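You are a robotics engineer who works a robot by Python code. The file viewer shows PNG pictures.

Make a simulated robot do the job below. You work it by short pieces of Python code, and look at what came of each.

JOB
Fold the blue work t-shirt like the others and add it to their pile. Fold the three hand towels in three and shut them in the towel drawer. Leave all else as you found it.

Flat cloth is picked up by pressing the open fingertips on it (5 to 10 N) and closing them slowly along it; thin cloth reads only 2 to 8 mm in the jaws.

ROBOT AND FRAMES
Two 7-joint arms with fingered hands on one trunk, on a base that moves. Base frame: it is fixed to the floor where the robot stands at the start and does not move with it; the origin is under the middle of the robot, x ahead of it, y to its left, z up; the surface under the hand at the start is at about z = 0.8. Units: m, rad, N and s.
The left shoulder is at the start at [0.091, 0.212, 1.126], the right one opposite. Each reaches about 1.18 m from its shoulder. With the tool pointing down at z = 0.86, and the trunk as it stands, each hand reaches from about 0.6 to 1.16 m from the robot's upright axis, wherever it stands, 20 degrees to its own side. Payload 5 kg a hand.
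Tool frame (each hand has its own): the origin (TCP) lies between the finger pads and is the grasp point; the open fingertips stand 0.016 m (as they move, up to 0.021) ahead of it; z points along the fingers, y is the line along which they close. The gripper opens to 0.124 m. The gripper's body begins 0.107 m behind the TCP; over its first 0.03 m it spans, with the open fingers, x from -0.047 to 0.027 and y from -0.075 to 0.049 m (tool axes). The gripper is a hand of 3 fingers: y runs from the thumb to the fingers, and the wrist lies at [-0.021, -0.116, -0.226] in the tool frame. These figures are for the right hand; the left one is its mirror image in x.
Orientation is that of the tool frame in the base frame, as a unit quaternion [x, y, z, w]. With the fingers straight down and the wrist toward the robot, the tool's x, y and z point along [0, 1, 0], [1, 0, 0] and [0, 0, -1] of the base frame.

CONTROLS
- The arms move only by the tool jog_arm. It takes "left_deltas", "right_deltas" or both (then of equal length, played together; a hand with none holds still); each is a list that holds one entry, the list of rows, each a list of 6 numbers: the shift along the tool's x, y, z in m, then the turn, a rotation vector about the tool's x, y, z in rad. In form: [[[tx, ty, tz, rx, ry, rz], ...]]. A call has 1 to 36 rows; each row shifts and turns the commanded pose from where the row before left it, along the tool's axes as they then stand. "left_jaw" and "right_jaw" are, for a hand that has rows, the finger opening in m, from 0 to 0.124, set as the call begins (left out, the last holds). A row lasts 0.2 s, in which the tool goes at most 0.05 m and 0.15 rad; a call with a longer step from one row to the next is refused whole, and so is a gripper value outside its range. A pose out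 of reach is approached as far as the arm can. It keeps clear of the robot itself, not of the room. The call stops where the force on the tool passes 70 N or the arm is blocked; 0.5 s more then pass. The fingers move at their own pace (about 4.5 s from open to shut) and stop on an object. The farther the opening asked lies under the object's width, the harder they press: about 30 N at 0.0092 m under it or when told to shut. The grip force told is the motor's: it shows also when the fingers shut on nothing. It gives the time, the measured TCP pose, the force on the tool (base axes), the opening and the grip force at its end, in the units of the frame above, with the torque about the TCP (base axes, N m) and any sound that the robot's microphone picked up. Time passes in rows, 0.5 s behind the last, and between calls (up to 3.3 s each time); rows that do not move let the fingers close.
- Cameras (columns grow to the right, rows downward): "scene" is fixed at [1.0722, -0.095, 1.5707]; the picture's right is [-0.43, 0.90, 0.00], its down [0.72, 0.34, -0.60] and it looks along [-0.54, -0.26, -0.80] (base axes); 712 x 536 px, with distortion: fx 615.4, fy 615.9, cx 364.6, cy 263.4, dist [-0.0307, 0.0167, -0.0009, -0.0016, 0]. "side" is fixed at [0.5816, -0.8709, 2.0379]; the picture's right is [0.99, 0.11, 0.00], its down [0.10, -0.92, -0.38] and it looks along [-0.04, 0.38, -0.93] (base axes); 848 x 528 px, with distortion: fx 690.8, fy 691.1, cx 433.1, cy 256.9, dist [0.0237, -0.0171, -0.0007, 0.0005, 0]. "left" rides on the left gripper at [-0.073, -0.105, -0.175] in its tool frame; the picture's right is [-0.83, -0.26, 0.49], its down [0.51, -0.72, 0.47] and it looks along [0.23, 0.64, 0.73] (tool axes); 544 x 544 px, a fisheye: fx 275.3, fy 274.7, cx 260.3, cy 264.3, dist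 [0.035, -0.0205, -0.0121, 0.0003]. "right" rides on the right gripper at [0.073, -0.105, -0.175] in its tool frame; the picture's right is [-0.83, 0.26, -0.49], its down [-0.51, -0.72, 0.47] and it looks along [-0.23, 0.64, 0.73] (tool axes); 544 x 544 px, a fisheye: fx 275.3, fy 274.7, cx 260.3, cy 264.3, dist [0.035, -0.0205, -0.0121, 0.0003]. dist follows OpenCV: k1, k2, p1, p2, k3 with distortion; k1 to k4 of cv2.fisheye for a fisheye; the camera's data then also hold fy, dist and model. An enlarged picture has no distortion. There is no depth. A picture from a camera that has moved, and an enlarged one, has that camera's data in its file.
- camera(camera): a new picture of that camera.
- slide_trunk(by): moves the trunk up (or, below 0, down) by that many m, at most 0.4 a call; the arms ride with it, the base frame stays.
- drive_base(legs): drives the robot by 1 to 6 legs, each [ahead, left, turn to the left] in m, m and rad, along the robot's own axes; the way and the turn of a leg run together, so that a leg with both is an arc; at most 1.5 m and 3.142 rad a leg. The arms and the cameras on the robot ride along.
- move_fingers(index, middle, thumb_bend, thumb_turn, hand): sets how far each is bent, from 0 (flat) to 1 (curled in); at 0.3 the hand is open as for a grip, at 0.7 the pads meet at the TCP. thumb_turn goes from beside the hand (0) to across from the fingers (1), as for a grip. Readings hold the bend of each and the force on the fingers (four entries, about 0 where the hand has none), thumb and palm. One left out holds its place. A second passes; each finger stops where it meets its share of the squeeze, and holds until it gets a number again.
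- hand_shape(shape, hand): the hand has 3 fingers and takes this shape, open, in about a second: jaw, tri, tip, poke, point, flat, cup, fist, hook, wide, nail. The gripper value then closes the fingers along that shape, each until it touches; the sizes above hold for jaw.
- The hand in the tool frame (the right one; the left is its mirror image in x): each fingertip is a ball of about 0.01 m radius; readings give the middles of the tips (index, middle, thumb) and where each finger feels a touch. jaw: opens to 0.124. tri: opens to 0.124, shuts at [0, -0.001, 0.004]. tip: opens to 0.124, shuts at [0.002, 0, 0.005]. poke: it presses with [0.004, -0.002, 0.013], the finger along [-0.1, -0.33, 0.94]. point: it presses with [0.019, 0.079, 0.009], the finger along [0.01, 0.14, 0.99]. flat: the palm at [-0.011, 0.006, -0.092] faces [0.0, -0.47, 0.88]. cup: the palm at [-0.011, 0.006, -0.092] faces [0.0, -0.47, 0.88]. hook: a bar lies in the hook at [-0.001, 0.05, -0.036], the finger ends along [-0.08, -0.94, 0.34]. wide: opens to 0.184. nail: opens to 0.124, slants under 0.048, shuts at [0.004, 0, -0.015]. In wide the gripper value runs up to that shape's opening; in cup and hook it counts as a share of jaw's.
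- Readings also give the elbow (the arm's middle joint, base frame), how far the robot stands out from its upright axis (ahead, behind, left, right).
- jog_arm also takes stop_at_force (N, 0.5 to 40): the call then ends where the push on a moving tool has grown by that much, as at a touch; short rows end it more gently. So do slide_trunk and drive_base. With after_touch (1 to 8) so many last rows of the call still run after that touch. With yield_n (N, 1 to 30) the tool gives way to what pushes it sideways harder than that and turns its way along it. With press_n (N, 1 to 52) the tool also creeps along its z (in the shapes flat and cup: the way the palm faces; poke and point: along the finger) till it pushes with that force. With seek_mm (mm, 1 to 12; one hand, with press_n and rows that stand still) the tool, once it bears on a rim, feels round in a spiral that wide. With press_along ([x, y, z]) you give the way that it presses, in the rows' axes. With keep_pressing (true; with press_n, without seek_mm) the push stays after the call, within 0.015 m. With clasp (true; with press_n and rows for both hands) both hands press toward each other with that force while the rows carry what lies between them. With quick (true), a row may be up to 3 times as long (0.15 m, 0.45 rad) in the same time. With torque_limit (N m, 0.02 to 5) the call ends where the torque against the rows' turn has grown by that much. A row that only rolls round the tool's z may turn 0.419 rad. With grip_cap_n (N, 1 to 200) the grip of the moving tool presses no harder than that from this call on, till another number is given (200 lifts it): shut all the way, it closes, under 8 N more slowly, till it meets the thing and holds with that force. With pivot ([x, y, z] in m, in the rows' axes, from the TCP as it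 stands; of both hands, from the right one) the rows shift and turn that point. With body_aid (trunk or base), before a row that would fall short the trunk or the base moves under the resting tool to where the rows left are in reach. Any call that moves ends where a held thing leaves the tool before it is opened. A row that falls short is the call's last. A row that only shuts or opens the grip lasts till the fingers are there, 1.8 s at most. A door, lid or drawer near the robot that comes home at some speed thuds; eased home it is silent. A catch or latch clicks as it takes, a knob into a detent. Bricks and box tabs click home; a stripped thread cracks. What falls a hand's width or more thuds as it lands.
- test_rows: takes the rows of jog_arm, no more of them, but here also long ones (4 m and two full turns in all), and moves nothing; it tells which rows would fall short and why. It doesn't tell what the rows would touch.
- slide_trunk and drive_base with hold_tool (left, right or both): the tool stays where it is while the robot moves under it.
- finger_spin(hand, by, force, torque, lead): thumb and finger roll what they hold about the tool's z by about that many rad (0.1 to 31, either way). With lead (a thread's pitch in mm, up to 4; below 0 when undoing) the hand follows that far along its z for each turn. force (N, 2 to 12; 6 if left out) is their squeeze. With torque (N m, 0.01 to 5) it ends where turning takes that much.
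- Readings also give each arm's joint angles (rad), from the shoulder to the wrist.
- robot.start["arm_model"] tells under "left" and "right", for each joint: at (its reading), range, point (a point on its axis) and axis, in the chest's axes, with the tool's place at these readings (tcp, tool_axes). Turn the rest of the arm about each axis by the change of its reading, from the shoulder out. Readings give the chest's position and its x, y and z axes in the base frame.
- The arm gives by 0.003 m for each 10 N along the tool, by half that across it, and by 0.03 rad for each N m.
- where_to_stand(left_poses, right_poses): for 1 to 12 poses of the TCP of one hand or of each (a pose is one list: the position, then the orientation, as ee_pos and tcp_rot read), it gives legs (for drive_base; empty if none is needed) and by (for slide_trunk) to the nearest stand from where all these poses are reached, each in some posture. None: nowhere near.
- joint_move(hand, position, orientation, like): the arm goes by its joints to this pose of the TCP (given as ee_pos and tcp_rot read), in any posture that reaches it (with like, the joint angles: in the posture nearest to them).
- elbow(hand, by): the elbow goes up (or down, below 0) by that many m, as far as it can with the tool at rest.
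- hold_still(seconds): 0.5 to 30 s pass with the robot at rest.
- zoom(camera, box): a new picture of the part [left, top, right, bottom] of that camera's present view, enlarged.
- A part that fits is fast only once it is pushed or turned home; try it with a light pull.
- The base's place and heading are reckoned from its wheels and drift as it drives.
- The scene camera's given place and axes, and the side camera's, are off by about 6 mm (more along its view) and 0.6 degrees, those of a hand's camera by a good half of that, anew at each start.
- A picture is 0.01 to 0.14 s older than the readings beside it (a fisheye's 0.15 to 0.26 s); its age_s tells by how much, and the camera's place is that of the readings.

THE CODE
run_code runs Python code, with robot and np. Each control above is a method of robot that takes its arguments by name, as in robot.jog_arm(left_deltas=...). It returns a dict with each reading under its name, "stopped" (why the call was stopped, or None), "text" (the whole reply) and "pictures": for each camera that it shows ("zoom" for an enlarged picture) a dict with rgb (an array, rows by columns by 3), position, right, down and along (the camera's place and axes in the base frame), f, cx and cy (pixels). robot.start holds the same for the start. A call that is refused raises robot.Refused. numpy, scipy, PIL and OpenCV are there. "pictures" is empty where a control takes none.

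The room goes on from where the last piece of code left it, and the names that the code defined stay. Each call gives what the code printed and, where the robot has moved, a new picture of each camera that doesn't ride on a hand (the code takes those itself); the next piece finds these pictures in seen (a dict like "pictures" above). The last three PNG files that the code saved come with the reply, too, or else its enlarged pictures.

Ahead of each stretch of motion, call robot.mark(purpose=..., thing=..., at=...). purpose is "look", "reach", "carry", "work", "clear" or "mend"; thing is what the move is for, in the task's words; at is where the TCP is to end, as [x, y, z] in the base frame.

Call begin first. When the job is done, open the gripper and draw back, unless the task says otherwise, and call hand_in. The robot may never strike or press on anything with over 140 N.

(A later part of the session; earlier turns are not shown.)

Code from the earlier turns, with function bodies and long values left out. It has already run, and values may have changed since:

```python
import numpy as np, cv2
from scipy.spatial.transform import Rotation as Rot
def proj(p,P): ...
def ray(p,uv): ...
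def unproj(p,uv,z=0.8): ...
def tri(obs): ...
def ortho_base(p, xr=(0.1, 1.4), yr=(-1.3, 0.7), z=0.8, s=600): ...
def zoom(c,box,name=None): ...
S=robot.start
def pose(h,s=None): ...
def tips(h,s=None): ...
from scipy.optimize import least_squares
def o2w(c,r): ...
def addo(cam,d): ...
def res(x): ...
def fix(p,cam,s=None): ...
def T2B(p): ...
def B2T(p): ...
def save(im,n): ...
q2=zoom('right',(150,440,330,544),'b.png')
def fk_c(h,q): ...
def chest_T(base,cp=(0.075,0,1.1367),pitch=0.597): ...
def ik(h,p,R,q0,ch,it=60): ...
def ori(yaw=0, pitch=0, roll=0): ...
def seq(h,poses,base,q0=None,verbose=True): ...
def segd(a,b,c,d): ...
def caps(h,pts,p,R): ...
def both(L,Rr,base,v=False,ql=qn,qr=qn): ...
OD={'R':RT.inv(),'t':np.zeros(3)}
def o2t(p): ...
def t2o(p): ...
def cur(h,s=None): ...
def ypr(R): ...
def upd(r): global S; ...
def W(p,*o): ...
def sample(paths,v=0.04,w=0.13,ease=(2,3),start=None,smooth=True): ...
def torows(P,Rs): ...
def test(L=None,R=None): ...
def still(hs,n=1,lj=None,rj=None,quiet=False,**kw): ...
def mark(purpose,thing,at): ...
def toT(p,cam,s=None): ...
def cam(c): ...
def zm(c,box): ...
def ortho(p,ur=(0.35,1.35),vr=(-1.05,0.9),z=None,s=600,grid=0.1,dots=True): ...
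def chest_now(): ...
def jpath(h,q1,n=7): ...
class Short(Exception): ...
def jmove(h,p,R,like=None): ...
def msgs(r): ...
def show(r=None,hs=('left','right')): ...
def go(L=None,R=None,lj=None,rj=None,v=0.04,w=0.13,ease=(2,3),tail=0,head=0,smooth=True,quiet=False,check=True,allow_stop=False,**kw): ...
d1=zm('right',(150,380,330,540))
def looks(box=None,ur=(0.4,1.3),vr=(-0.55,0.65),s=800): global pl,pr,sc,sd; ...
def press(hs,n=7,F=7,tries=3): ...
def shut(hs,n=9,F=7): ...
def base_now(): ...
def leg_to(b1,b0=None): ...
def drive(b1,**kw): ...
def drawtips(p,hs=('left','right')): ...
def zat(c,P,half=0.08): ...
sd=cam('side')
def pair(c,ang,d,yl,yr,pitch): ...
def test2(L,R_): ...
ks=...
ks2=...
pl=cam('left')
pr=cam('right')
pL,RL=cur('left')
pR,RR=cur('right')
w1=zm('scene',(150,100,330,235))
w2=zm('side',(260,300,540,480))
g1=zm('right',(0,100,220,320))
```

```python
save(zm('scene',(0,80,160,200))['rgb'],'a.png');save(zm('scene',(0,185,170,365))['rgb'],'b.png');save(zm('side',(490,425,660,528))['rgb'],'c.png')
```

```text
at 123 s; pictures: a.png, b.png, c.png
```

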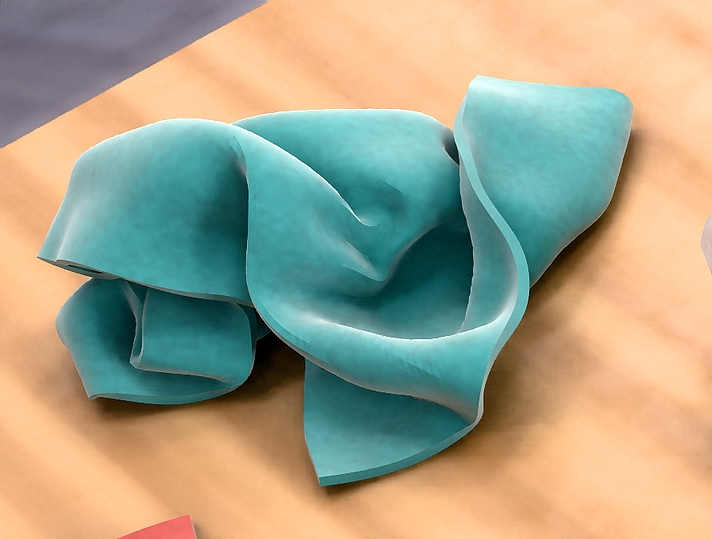

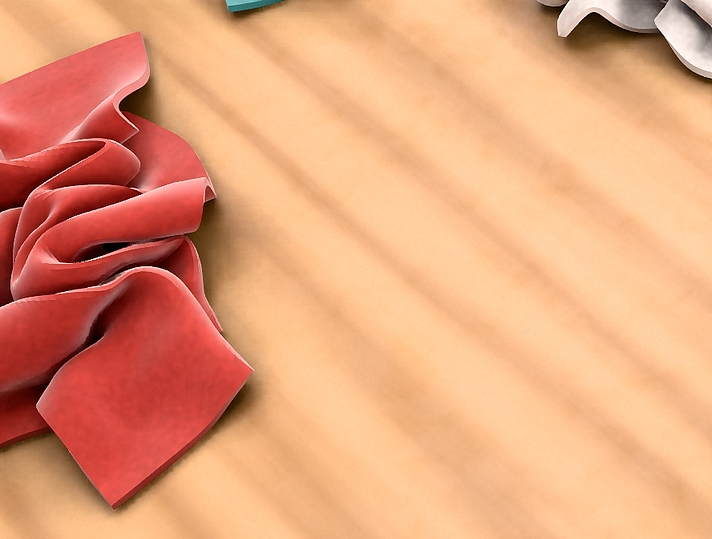

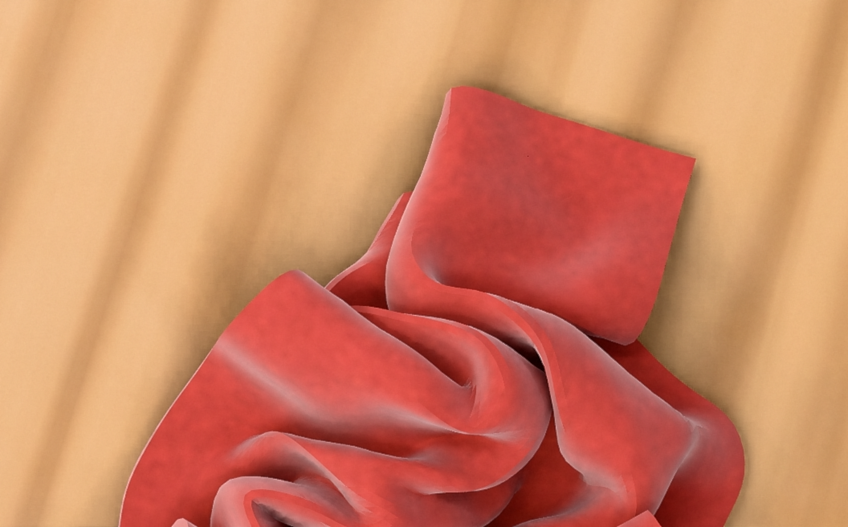

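```python
t_=OD['t'].copy();OD['t']=np.zeros(3);q2T=toT(q2,'right',robot.start);OD['t']=t_
print('handle L',tri([(q2T,(156,241)),(d1,(259,195))]));print('handle R',tri([(q2T,(328,367)),(d1,(343,222))]))
print('front lower-left at u=.47/.48',[d1['position']+ray(d1,(162,135))[0]*(u-d1['position'][0])/ray(d1,(162,135))[0][0] for u in(0.465,0.475,0.485)])
print('front right',[d1['position']+ray(d1,(425,220))[0]*(u-d1['position'][0])/ray(d1,(425,220))[0][0] for u in(0.465,0.475,0.485)])
print('A',tri([(w1,(654,363)),(w2,(385,38))]));print('B',tri([(w1,(277,69)),(w2,(174,432))]));print('C',tri([(w1,(127,383)),(w2,(527,368))]))
sd=cam('side');sc=cam('scene')
save(np.hstack([ortho(sd,(0.4,1.25),(-1.05,-0.3),z=0.81,s=1000),ortho(sc,(0.4,1.25),(-1.05,-0.3),z=0.81,s=1000)]),'a.png')
save(zm('side',(200,300,400,528))['rgb'],'b.png')
```

```text
handle L (array([ 0.4418, -0.5765,  0.6906]), [0.0029900184323514026, 0.0029900184323512755])
handle R (array([ 0.4425, -0.7276,  0.6911]), [0.0006631034366223258, 0.0006631034366223333])
front lower-left at u=.47/.48 [array([ 0.465 , -0.3914,  0.7248]), array([ 0.475 , -0.4032,  0.6713]), array([ 0.485 , -0.4151,  0.6179])]
front right [array([ 0.465 , -0.8386,  0.7619]), array([ 0.475 , -0.8827,  0.7112]), array([ 0.485 , -0.9268,  0.6604])]
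A (array([ 0.5648, -0.3705,  0.8081]), [0.0005432634935997165, 0.0005432634935997505])
B (array([ 0.5392, -0.6389,  0.8115]), [0.0007198482186461479, 0.0007198482186462622])
C (array([ 0.7205, -0.5323,  0.8143]), [0.0009391440090402999, 0.0009391440090403889])
at 123 s; pictures: a.png, b.png
```

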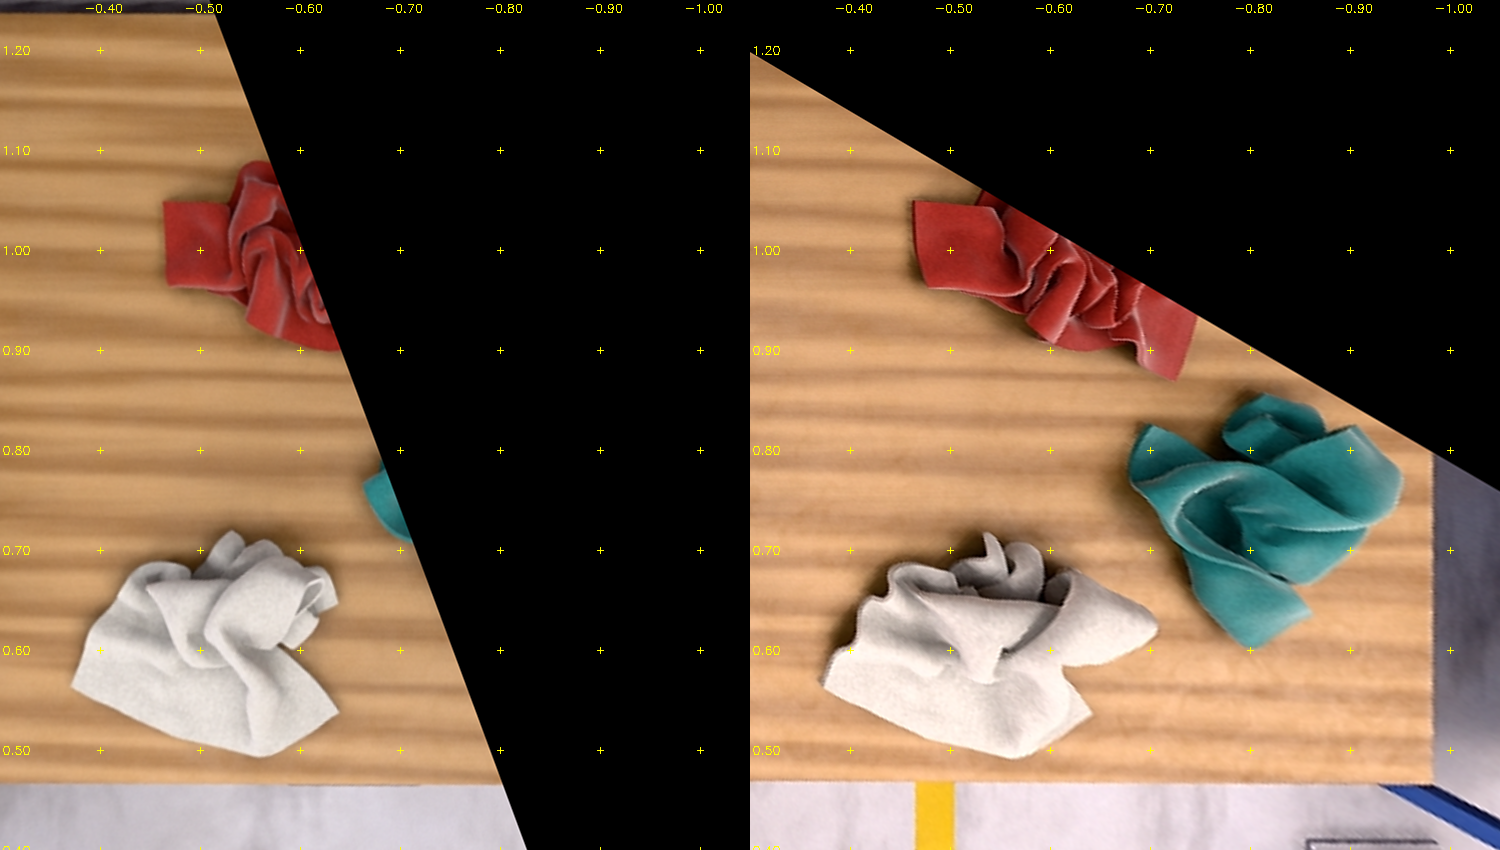

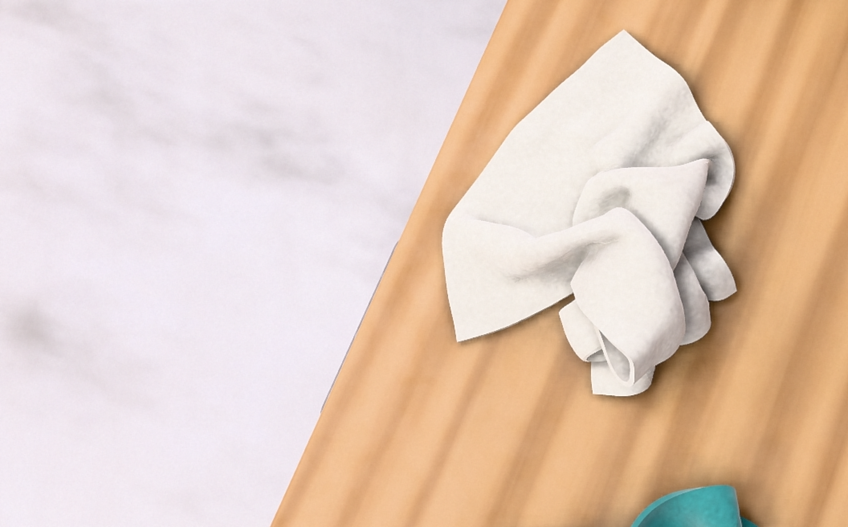

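```python
qr=np.array(S['right_joint angles'])
for base in[(-0.1,-0.1,-0.45),(-0.2,-0.15,-0.45),(-0.2,-0.08,-0.7),(-0.3,-0.2,-0.4)]:
  for pit in(50,70):
    o=seq('right',[((0.36,-0.45,0.9),(0,25)),((0.34,-0.652,0.75),(0,pit)),((0.44,-0.652,0.69),(0,pit)),((0.25,-0.652,0.69),(0,pit)),((0.08,-0.652,0.69),(0,pit))],base,qr,False)
    print(base,pit,np.round([x[1] for x in o],3),np.round(o[2][0],2),np.round(o[-1][0],2),np.round(o[-1][2][3],2))
```

```text
(-0.1, -0.1, -0.45) 50 [0.092 0.    0.    0.    0.   ] [ 0.54  0.84 -0.32  1.9  -1.3  -0.01  2.06] [-0.31  0.43  0.59  2.12 -0.75  0.67  1.39] [-0.49 -0.39  0.84]
(-0.1, -0.1, -0.45) 70 [0.092 0.    0.    0.    0.   ] [ 1.26  1.1  -1.49  1.73 -1.75 -0.98  2.79] [ 0.53  1.53 -1.29  1.93 -2.02 -1.5   2.87] [-0.31 -0.76  1.07]
(-0.2, -0.15, -0.45) 50 [0. 0. 0. 0. 0.] [ 0.83  0.77 -0.61  1.81 -0.62 -0.15  1.38] [-0.25  0.62  0.31  2.2  -0.6   0.32  1.21] [-0.57 -0.52  0.85]
(-0.2, -0.15, -0.45) 70 [0. 0. 0. 0. 0.] [ 1.3   0.91 -1.42  1.64 -1.68 -0.87  2.68] [ 0.75  1.41 -1.38  2.02 -1.95 -1.3   2.74] [-0.39 -0.81  1.02]
(-0.2, -0.08, -0.7) 50 [0. 0. 0. 0. 0.] [ 1.17  0.61 -0.91  1.57 -0.17  0.    0.98] [ 0.19  1.   -0.15  2.05 -0.1   0.27  0.87] [-0.58 -0.56  0.87]
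(-0.2, -0.08, -0.7) 70 [0. 0. 0. 0. 0.] [ 0.9   0.3  -0.43  1.4  -0.45  0.46  0.89] [ 0.2   0.66 -0.03  1.87 -0.22  0.67  0.84] [-0.54 -0.45  0.76]
(-0.3, -0.2, -0.4) 50 [0. 0. 0. 0. 0.] [ 0.99  0.65 -0.72  1.69 -0.59 -0.23  1.33] [-0.07  0.67  0.09  2.23 -0.66  0.07  1.23] [-0.6  -0.62  0.81]
(-0.3, -0.2, -0.4) 70 [0. 0. 0. 0. 0.] [ 1.3   0.76 -1.34  1.52 -1.63 -0.8   2.6 ] [ 0.82  1.29 -1.33  2.05 -1.83 -1.18  2.58] [-0.43 -0.86  0.96]
at 123 s; pictures: none, as the robot has not moved
```

```python
mark('reach','towel drawer',(0.33,-0.652,0.76))
drive((-0.17,-0.1,-0.55))
r=go(None,[W((0.345,-0.47,0.93),-8,28),W((0.335,-0.63,0.80),0,52),W((0.365,-0.652,0.738),0,58)],rj=0.046,v=0.04)
pr=cam('right');sd=cam('side');save(cv2.resize(pr['rgb'],None,fx=2,fy=2,interpolation=cv2.INTER_CUBIC),'a.png')
save(drawtips(zat('side',cur('right')[0],0.1)),'b.png')
```

```text
stopped: None | t 127.6 | []
  left [0.486 0.097 1.05 ] [-11.8   5.3   0.1] F [ 0.3 -0.2  0.3] w 0.041 g 0.0 ff [0.0, 0.0, 0.0, 0.0, 0.0, 0.0] q [ 1.38  2.28 -0.73  2.42  1.44 -0.79  0.94]
  right [ 0.402 -0.202  1.03 ] [ 0.3  5.2 -0.1] F [0.4 0.2 0. ] w 0.0408 g 0.0 ff [0.1, 0.1, 0.0, 0.0, 0.0, 0.0] q [ 2.35  0.24 -1.45  2.13  1.09 -1.46  1.38]
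base [-0.1791 -0.1094 -0.548 ]
rows 17
stopped: None | t 131.5 | []
  right [ 0.364 -0.652  0.738] [-0.3 57.9  0.3] F [-0.3 -0.6  0.4] w 0.0451 g 0.1 ff [0.0, 0.1, 0.0, 0.0, 0.0, 0.0] q [ 1.34  1.09 -1.39  1.9  -1.48 -0.58  2.55]
at 131 s; pictures: scene, side, a.png, b.png
```

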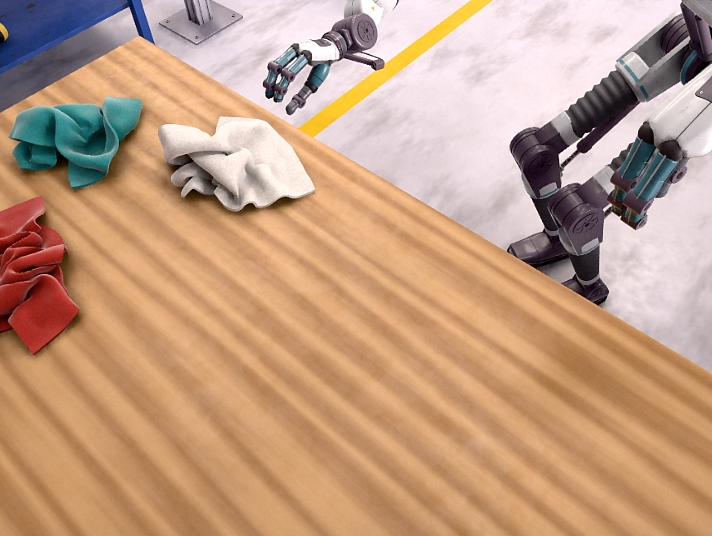

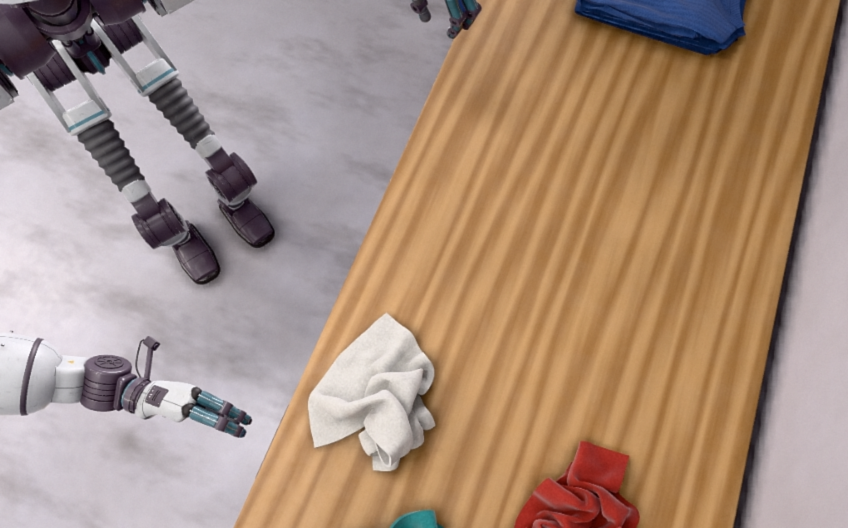

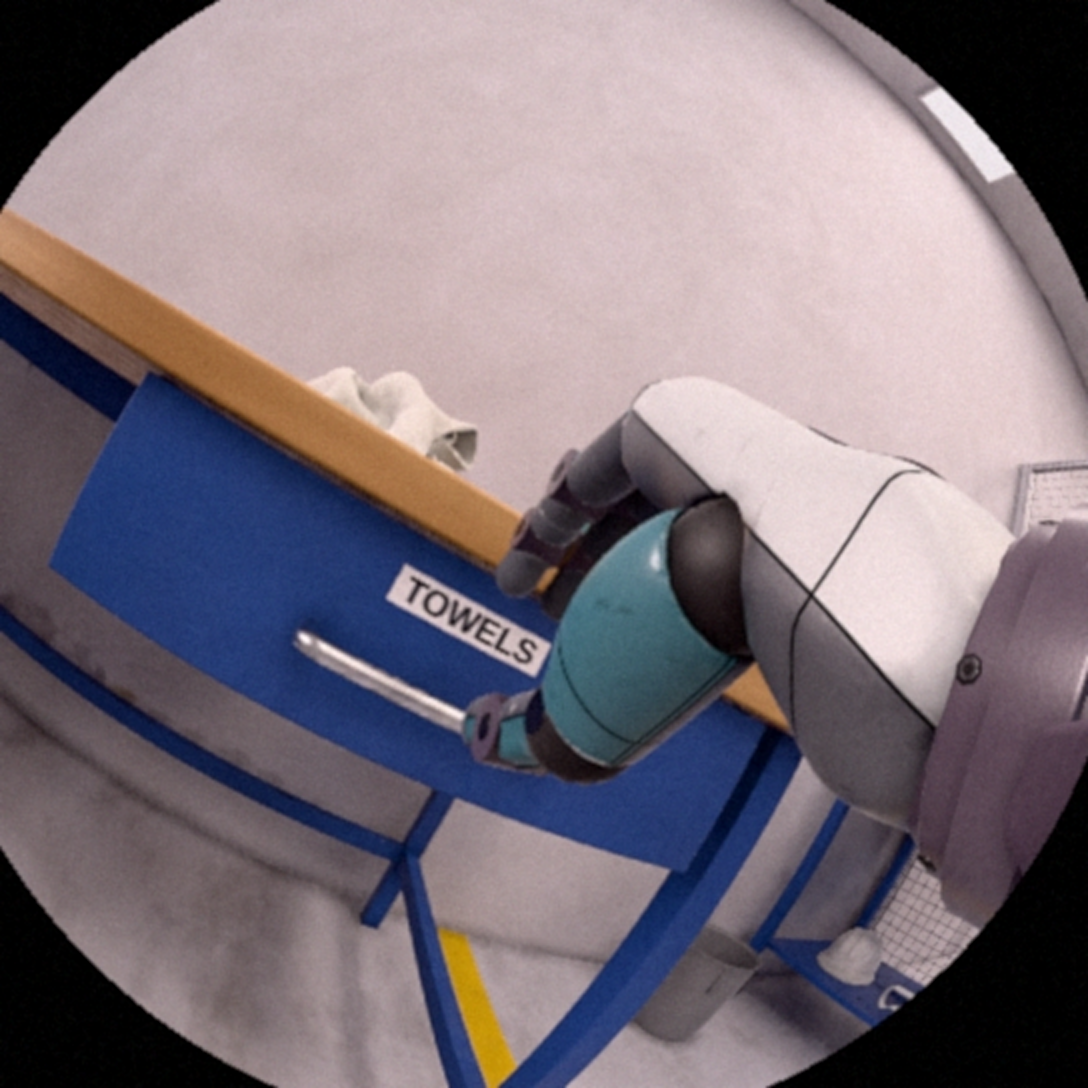

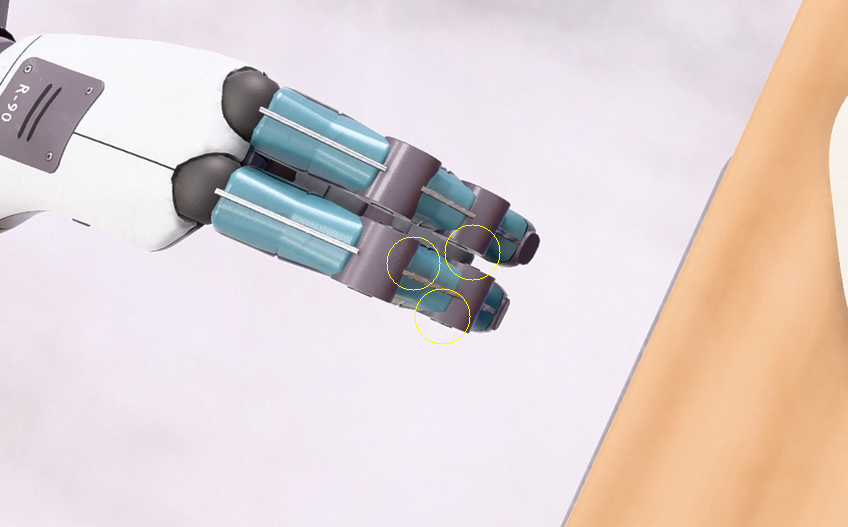

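```python
za=zat('side',cur('right')[0],0.1);zb=zat('scene',cur('right')[0],0.1);zc=zat('scene',cur('left')[0],0.07)
save(drawtips(zb),'b.png');save(drawtips(zc),'c.png')
hz=zm('right',(120,290,280,400));save(hz['rgb'],'a.png')
```

```text
at 131 s; pictures: b.png, c.png, a.png
```

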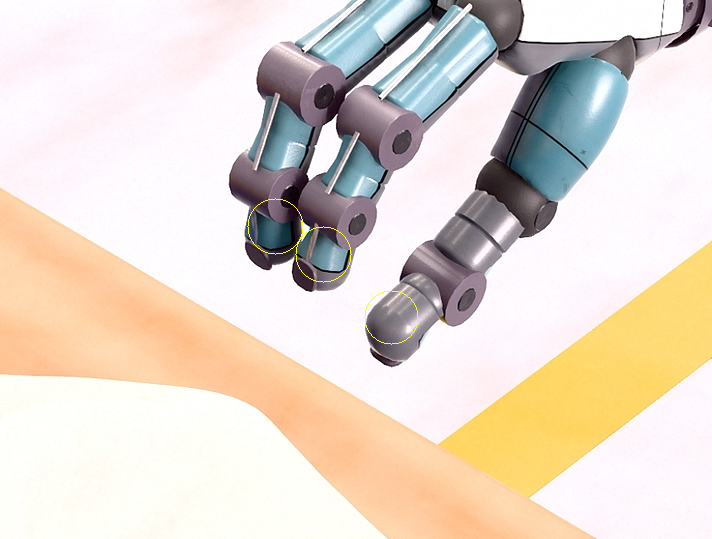

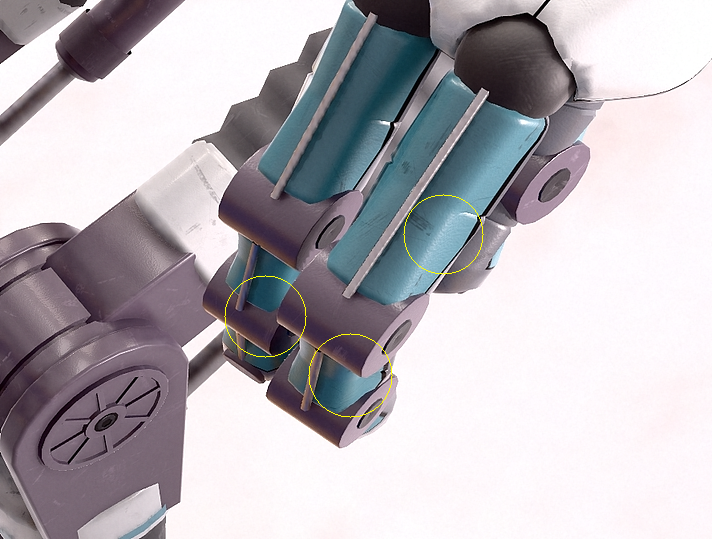

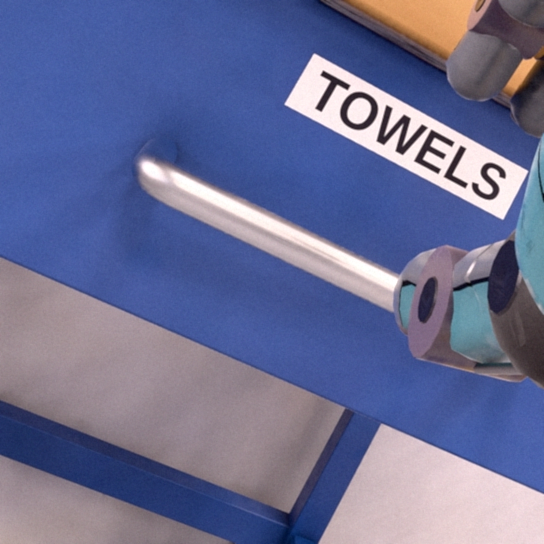

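```python
def recal(obs,apply=True):
    # obs: (picture, hand, tip index, pixel)
    c=np.r_[base_now()[:2],0]
    def f(x):
        Rz=Rot.from_rotvec([0,0,x[2]]);r=[]
        for p,h,i,uv in obs:
            X=Rz.apply(o2t(tips(h)[i])-c)+c+[x[0],x[1],x[3]];r.extend(np.cross(X-p['position'],ray(p,uv)[0])/0.002)
        return np.r_[r,x[0]/0.015,x[1]/0.015,x[2]/0.012,x[3]/0.002]
    s=least_squares(f,np.zeros(4));x=s.x;print('recal',x,'rms',np.sqrt(np.mean(s.fun**2)))
    if apply:
        Rz=Rot.from_rotvec([0,0,x[2]]);OD['R']=Rz*OD['R'];OD['t']=Rz.apply(OD['t']-c)+c+[x[0],x[1],0]
    return x
recal([(za,'right',0,(507,240)),(za,'right',1,(478,304)),(zb,'right',0,(323,264)),(zb,'right',1,(273,241)),(zb,'right',2,(394,333)),(zc,'left',0,(261,340)),(zc,'left',1,(350,395)),(zc,'left',2,(462,255))])
show()
hz=zm('right',(120,290,280,400));pr=cam('right')
print('handle L',tri([(q2T,(156,241)),(d1,(259,195)),(hz,(155,175))]))
def atu(p,uv,u):
    d=ray(p,uv);return p['position']+d*((u-p['position'][0])/d[:,0])[:,None]
print('bar',atu(hz,[(160,178),(390,291)],0.441))
print('LL',tri([(d1,(162,135)),(pr,(25,283))]));print('LR',tri([(d1,(425,220)),(pr,(344,436))]))
print('front',atu(pr,[(25,283),(75,187),(344,436),(386,366)],0.478))
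print('post foot',tri([(hz,(158,155)),(hz,(158,155.1))])[0] if False else atu(hz,[(158,155)],0.478))
```

```text
recal [ 0.0081  0.0065 -0.0007  0.0014] rms 0.7024230410817633
  left [0.493 0.103 1.05 ] [-11.8   5.3   0.1] F [ 0.3 -0.2  0.4] w 0.041 g 0.0 ff [0.0, 0.1, 0.0, 0.0, 0.0, 0.0] q [ 1.38  2.28 -0.73  2.42  1.43 -0.79  0.94]
  right [ 0.371 -0.645  0.739] [-0.3 57.9  0.3] F [-0.3 -0.6  0.4] w 0.0451 g 0.1 ff [0.0, 0.1, 0.0, 0.0, 0.0, 0.0] q [ 1.34  1.09 -1.39  1.9  -1.48 -0.58  2.55]
handle L (array([ 0.4417, -0.577 ,  0.6869]), [0.003952580355009905, 0.002153894769570016, 0.0019771601677132026])
bar [[ 0.441  -0.577   0.686 ]
 [ 0.441  -0.6625  0.6854]]
LL (array([ 0.4826, -0.4123,  0.6312]), [0.00012158098064958238, 0.00012158098064959295])
LR (array([ 0.4976, -0.9364,  0.6303]), [0.01497361966661523, 0.01497361966661521])
front [[ 0.478  -0.4148  0.6329]
 [ 0.478  -0.4151  0.7607]
 [ 0.478  -0.8972  0.6329]
 [ 0.478  -0.9029  0.7595]]
post foot [[ 0.478  -0.5727  0.6849]]
at 131 s; pictures: 203_zoom.png
```

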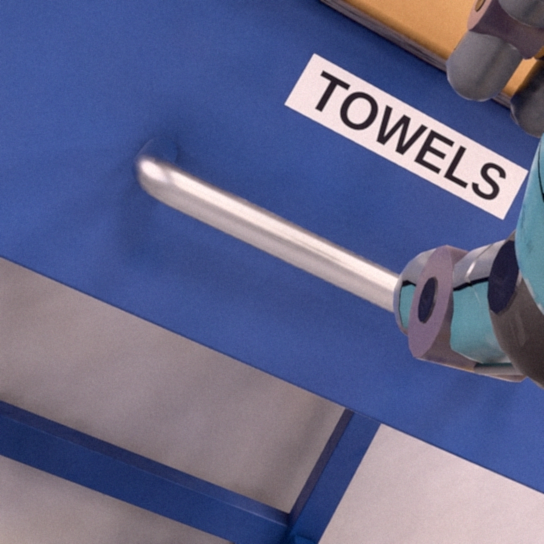

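```python
mark('reach','towel drawer',(0.444,-0.649,0.684))
r=go(None,[W((0.41,-0.649,0.706),0,60),W((0.444,-0.649,0.684),0,60)],rj=0.038,v=[0.02,0.01],ease=(1,2),stop_at_force=8,allow_stop=True)
r=still(('right',),1,rj=0.0)
print(S['right_fingertips'])
save(zm('right',(160,250,340,430))['rgb'],'a.png')
save(drawtips(zat('side',cur('right')[0],0.1)),'b.png')
```

```text
rows 9
stopped: None | t 135.7 | []
  right [ 0.445 -0.65   0.684] [-0.2 60.   0.2] F [-0.5 -0.6  0. ] w 0.0359 g 0.0 ff [0.1, 0.0, 0.0, 0.0, 0.1, 0.1] q [ 1.37  0.9  -1.42  1.65 -1.62 -0.62  2.69]
stopped: None | t 138.0 | []
  right [ 0.446 -0.649  0.68 ] [ 0.5 60.  -0.5] F [ 2.2  1.8 -1.1] w 0.0005 g 30.2 ff [17.1, 4.6, 0.0, 0.0, 25.6, 0.0] q [ 1.37  0.9  -1.42  1.64 -1.64 -0.62  2.69]
[[0.004, 0.0062, 0.0032], [-0.0158, 0.0033, 0.0029], [0.0001, -0.0072, 0.0016]]
at 138 s; pictures: scene, side, a.png, b.png
```

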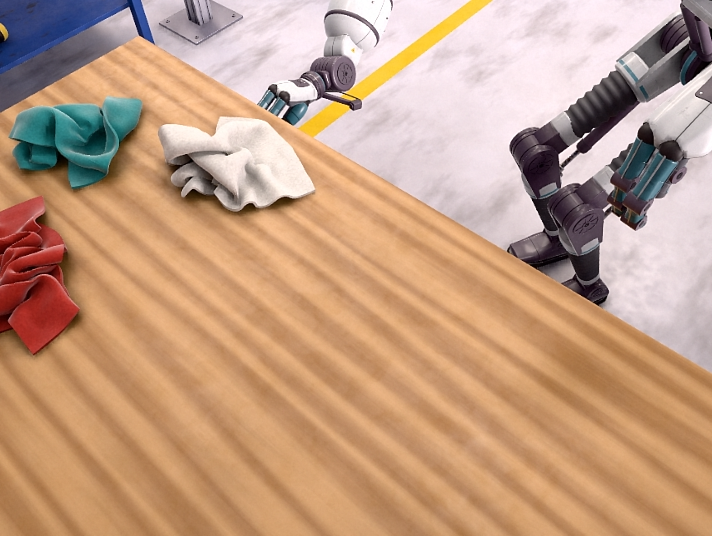

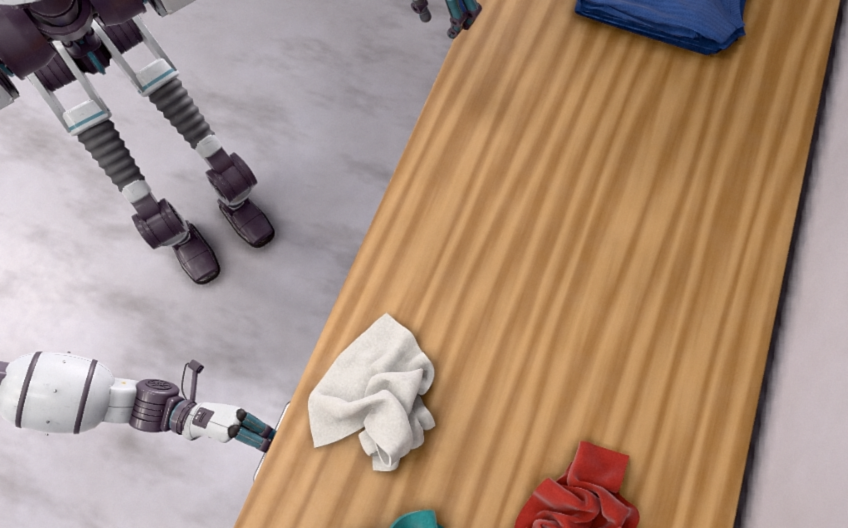

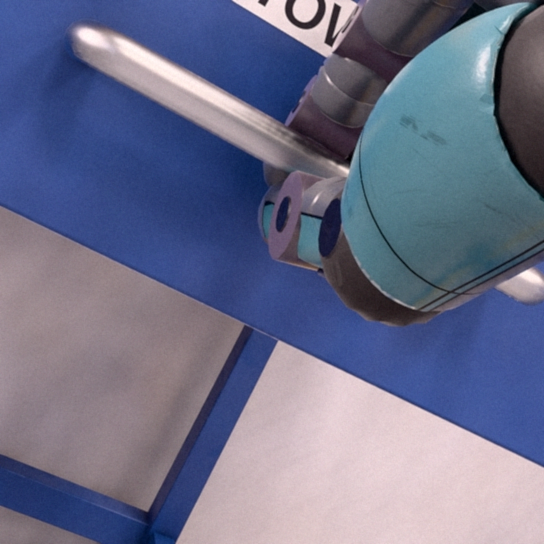

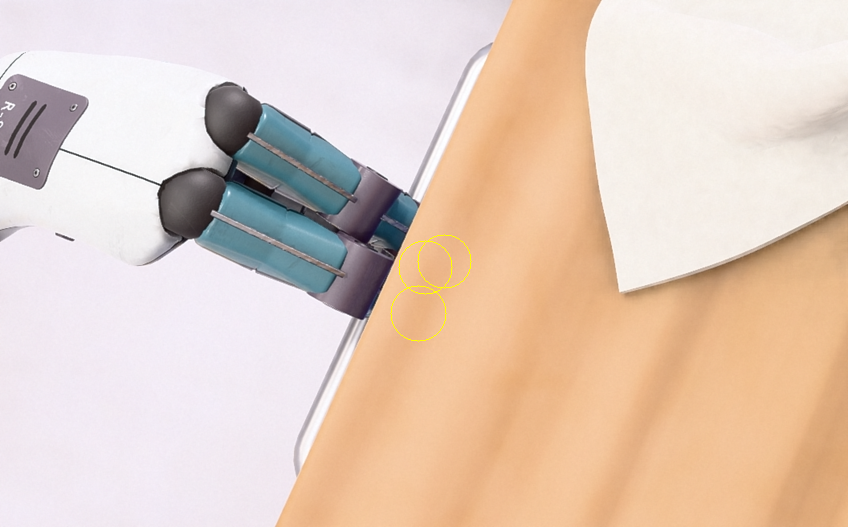

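```python
mark('work','towel drawer',(0.12,-0.649,0.68))
pR,RR=cur('right')
r=go(None,[W(pR+[-0.20,0,0],RR)],v=0.016,ease=(3,2),yield_n=6)
pR,RR=cur('right')
r=go(None,[W(pR+[-0.14,0,0],RR)],v=0.005,ease=(0,0),stop_at_force=10,yield_n=6,allow_stop=True)
sd=cam('side');sc=cam('scene');pr=cam('right')
dz=zm('side',(60,270,400,528));save(dz['rgb'],'a.png');save(cv2.resize(pr['rgb'],None,fx=1.5,fy=1.5),'b.png')
```

```text
rows 15
stopped: None | t 141.4 | []
  right [ 0.246 -0.649  0.68 ] [ 0.7 60.1 -0.7] F [ 2.   4.6 -0.9] w 0.0 g 30.0 ff [17.8, 5.8, 0.0, 0.1, 26.5, 0.0] q [ 1.17  1.23 -1.45  1.92 -1.77 -0.81  2.75]
rows 29
stopped: None | t 147.7 | []
  right [ 0.106 -0.648  0.68 ] [ 0.3 60.  -0.5] F [ 2.4  3.9 -2.1] w 0.0 g 29.1 ff [17.6, 6.1, 0.0, 0.0, 26.9, 0.0] q [ 1.02  1.44 -1.5   2.02 -1.91 -1.01  2.82]
at 148 s; pictures: scene, side, a.png, b.png
```

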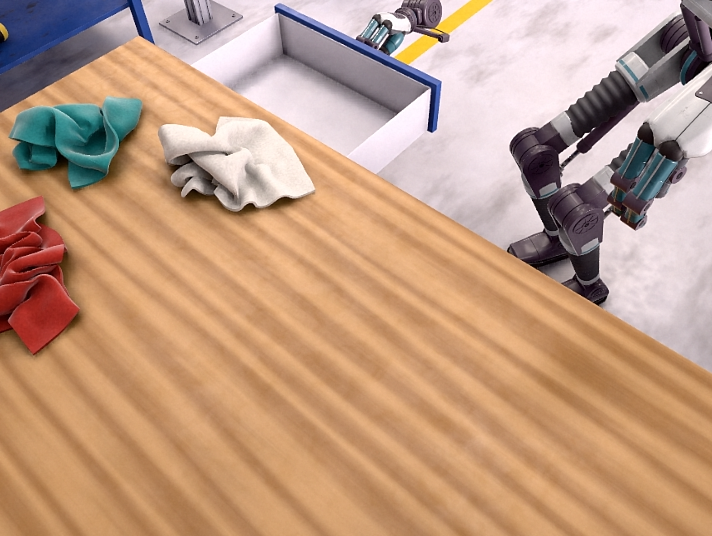

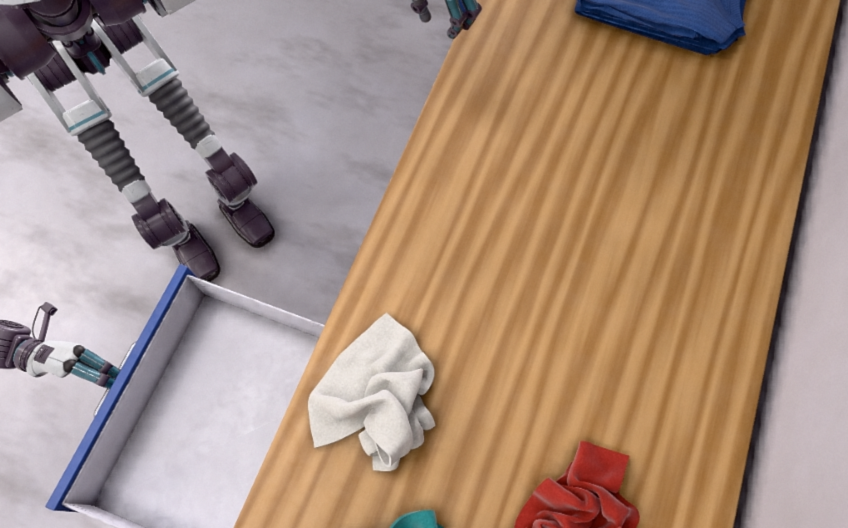

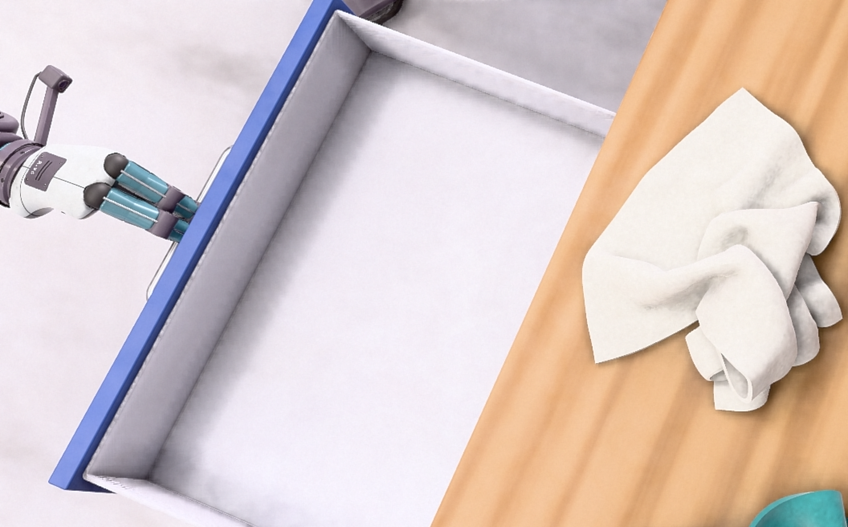

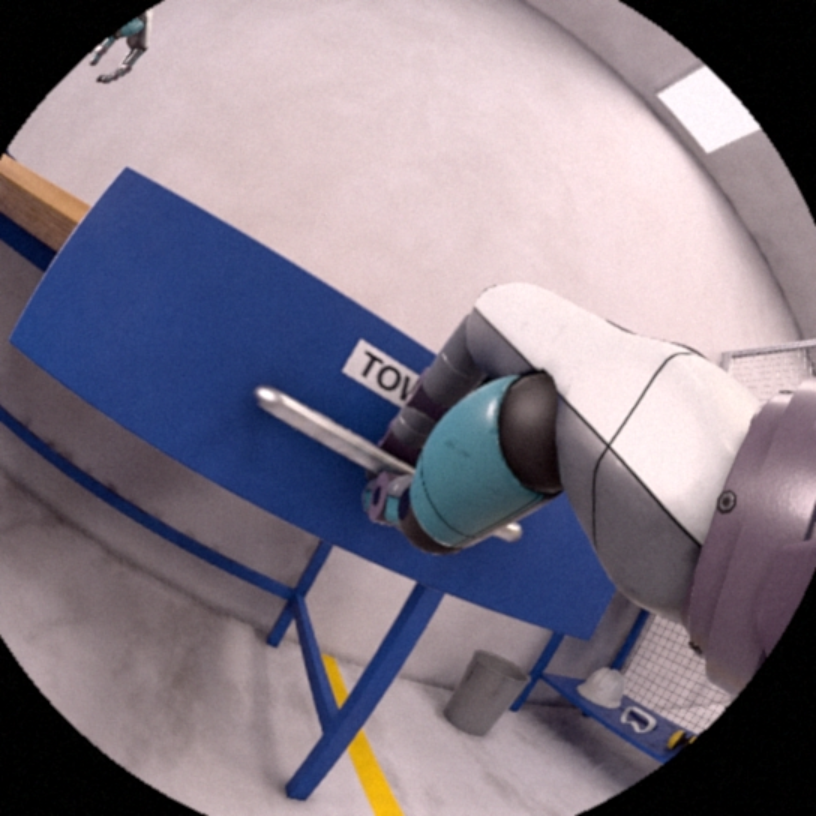

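```python
mark('work','towel drawer',(0.066,-0.649,0.68))
pR,RR=cur('right')
r=go(None,[W(pR+[-0.04,0,0],RR)],v=0.004,ease=(0,0),stop_at_force=6,yield_n=6,allow_stop=True)
dz=zm('side',(20,240,380,528));save(dz['rgb'],'a.png')
dy=zm('scene',(180,0,480,190));save(dy['rgb'],'b.png')
```

```text
rows 11
stopped: stopped in row 11 (right hand): the force on the tool changed by as much as was asked; the commanded pose now lies on the row's line, as far along as the tool got | t 150.6 | ["stopped in row 11 (right hand): the force on the tool changed by as much as was asked; the commanded pose now lies on the row's line, as far along as the tool got"]
  right [ 0.071 -0.649  0.678] [-0.7 60.2  0.2] F [ 3.7 -2.5  0.4] w 0.0 g 29.9 ff [16.5, 4.6, 0.0, 0.1, 20.5, 0.0] q [ 0.97  1.47 -1.52  2.02 -1.94 -1.09  2.84]
at 151 s; pictures: scene, side, a.png, b.png
```

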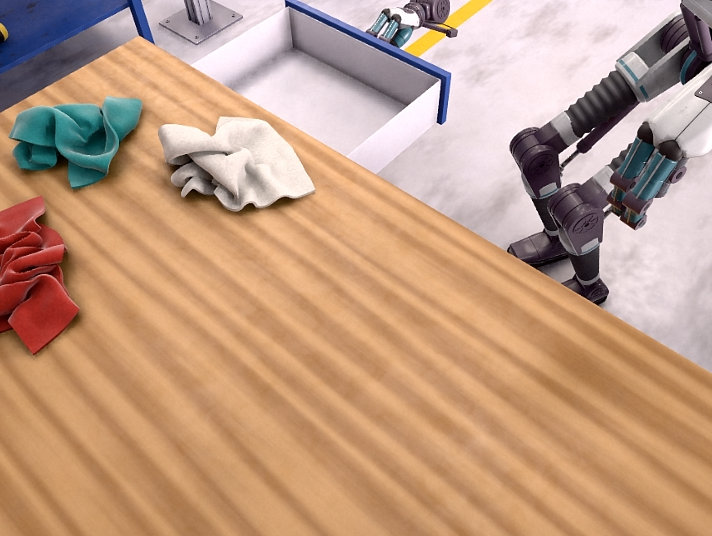

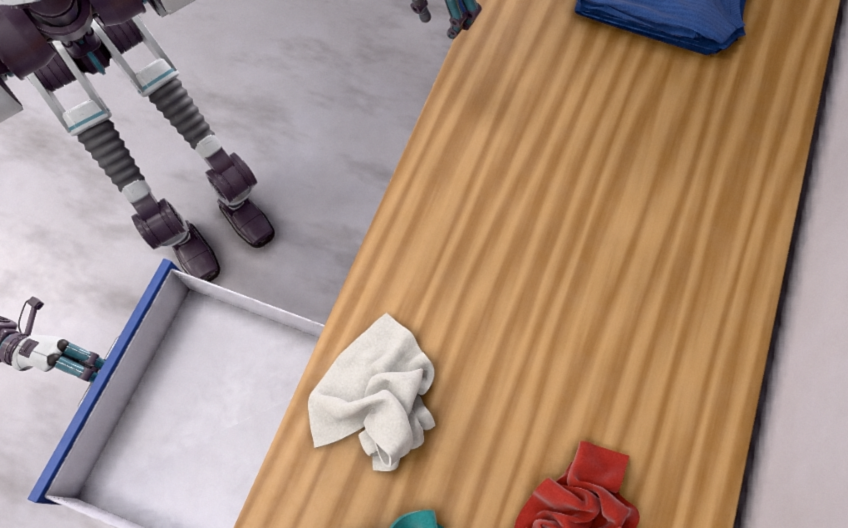

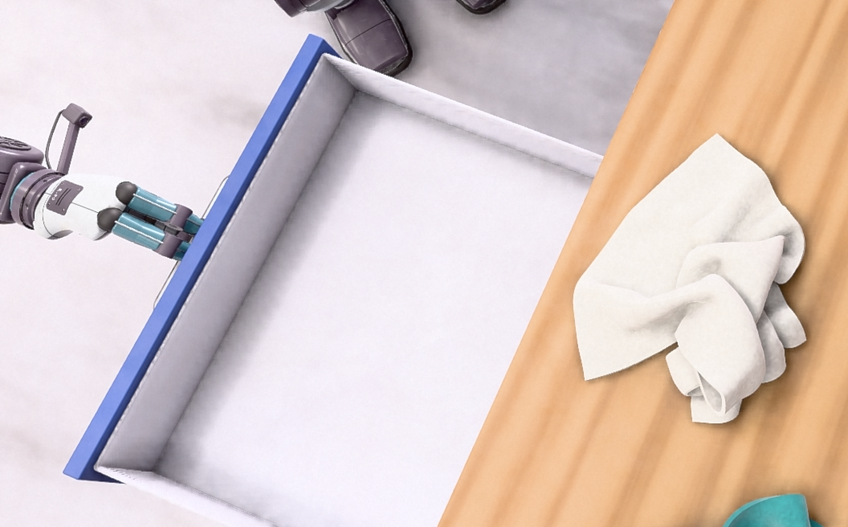

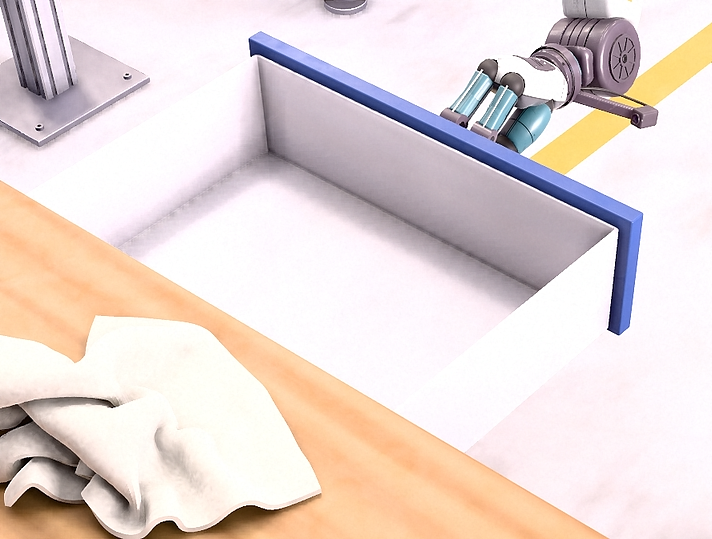

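```python
print('floor RF',tri([(dz,(154,470)),(dy,(269,152))]));print('top RF',tri([(dz,(99,466)),(dy,(258,56))]));print('top LF',tri([(dz,(326,55)),(dy,(614,230))]));print('front top L',tri([(dz,(309,34)),(dy,(643,213))]))
print('floor LF',unproj(dz,[(356,90),(585,178)],0.645))
ql=np.array(S['left_joint angles'])
# lay-in with the long side along u (facing the drawer from its left side), and with the long side along v
for base in[(0.0,-0.08,-1.0),(0.0,-0.03,-1.15),(-0.08,-0.08,-0.9),(0.05,-0.02,-1.25)]:
    L=[((0.41,v,z),(-90,p)) for v,z,p in[(-0.5,0.95,0),(-0.62,0.68,-10),(-0.82,0.68,-10)]]
    Rr=[((0.17,v,z),(-90,p)) for v,z,p in[(-0.5,0.95,0),(-0.62,0.68,-10),(-0.82,0.68,-10)]]
    print('u',base,*both(L,Rr,base))
for base in[(-0.15,-0.15,-0.9),(-0.25,-0.25,-0.7),(-0.1,-0.1,-1.1)]:
    L=[((u,-0.535,z),(-20,p)) for u,z,p in[(0.3,0.95,0),(0.30,0.68,-10),(0.2,0.68,10)]]
    Rr=[((u,-0.775,z),(-20,p)) for u,z,p in[(0.3,0.95,0),(0.30,0.68,-10),(0.2,0.68,10)]]
    print('v',base,*both(L,Rr,base))
print(S['stands out'])
```

```text
floor RF (array([ 0.1241, -0.8694,  0.6486]), [0.0015998820029119282, 0.0015998820029119235])
top RF (array([ 0.1238, -0.8709,  0.7584]), [0.002494070393056696, 0.0024940703930568238])
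top LF (array([ 0.1255, -0.4218,  0.7575]), [0.0011273393006666513, 0.0011273393006668733])
front top L (array([ 0.1015, -0.4086,  0.7678]), [0.0015483588166787204, 0.001548358816678748])
floor LF [[ 0.1229 -0.4244  0.645 ]
 [ 0.4157 -0.4278  0.645 ]]
u (0.0, -0.08, -1.0) [0. 0. 0.] [0.079 0.    0.   ] [0.044 0.044 0.044]
u (0.0, -0.03, -1.15) [0. 0. 0.] [0.01 0.   0.  ] [0.044 0.044 0.044]
u (-0.08, -0.08, -0.9) [0. 0. 0.] [0.014 0.    0.   ] [0.044 0.044 0.044]
u (0.05, -0.02, -1.25) [0. 0. 0.] [0.026 0.    0.   ] [0.044 0.044 0.044]
v (-0.15, -0.15, -0.9) [0.    0.    0.011] [0. 0. 0.] [0.064 0.064 0.064]
v (-0.25, -0.25, -0.7) [0. 0. 0.] [0. 0. 0.] [0.064 0.064 0.064]
v (-0.1, -0.1, -1.1) [0.    0.    0.004] [0. 0. 0.] [0.064 0.064 0.064]
[0.53, 0.29, 0.68, 0.76]
at 151 s; pictures: none, as the robot has not moved
```

```python
def ride(wp,b1,b0=None):
    # pose to take now so that it becomes wp after a drive to b1
    b0=base_now() if b0 is None else b0;Rz=Rot.from_rotvec([0,0,b0[2]-b1[2]])
    return (Rz.apply(wp[0]-np.r_[b1[:2],0])+np.r_[b0[:2],0],Rz*wp[1])
FST=(0.03,-0.08,-0.15)
mark('clear','towel drawer',(0.02,-0.65,0.72))
r=still(('right',),1,rj=0.044,quiet=True)
pR,RR=cur('right');zt=RR.apply([0,0,1])
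tl=ride(W((0.56,-0.35,0.96),-20),FST);tr=ride(W((0.52,-0.62,0.96),30),FST);print(tl[0],tr[0])
pL,RL=cur('left')
L=[W(pL+[0.0,-0.06,0],RL),W((0.47,-0.18,1.03),-25,5),W((0.34,-0.42,1.0),-36,2),tl]
R_=[W(pR-0.05*zt,RR),W((0.005,-0.68,0.79),0,40),W((0.03,-0.74,0.91),4,15),tr]
r=go(L,R_,lj=0.044,v=0.04)
mark('reach','white hand towel',(0.52,-0.62,0.96))
drive(FST)
za=zat('side',cur('right')[0],0.09);zb=zat('scene',cur('right')[0],0.09);zc=zat('side',cur('left')[0],0.09);zd=zat('scene',cur('left')[0],0.09)
save(np.hstack([drawtips(za),drawtips(zc)]),'a.png');save(np.hstack([drawtips(zb),drawtips(zd)]),'b.png')
```

```text
[ 0.2125 -0.5576  0.96  ] [ 0.0708 -0.7909  0.96  ]
TEST ['right hand would fall short: row 11, 12, 13, 14, 15, 16, 17, 18, 19, 20, 21, 22 (row 11: joint 7 at its end (1 is at the shoulder); short by 0.018 m and 0.052 rad; another posture of the arm reaches the last pose; with body_aid the robot looks for a place from which the rows are in reach)', 'left fingertips at the last pose, as now bent (base frame): [[0.076, -0.625, 0.954], [0.096, -0.612, 0.954], [0.05, -0.569, 0.956]]', 'right fingertips at the last pose, as now bent (base frame): [[-0.095, -0.782, 0.959], [-0.099, -0.804, 0.959], [-0.161, -0.781, 0.96]]']
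Traceback (most recent call last):
  File "code47", line 14, in <module>
    r=go(L,R_,lj=0.044,v=0.04)
  File "code13", line 18, in go
    print('TEST',msgs(t));raise Short('not moved')
                          ^^^^^^^^^^^^^^^^^^^^^^^^
Short: not moved
at 154 s; pictures: scene, side
```

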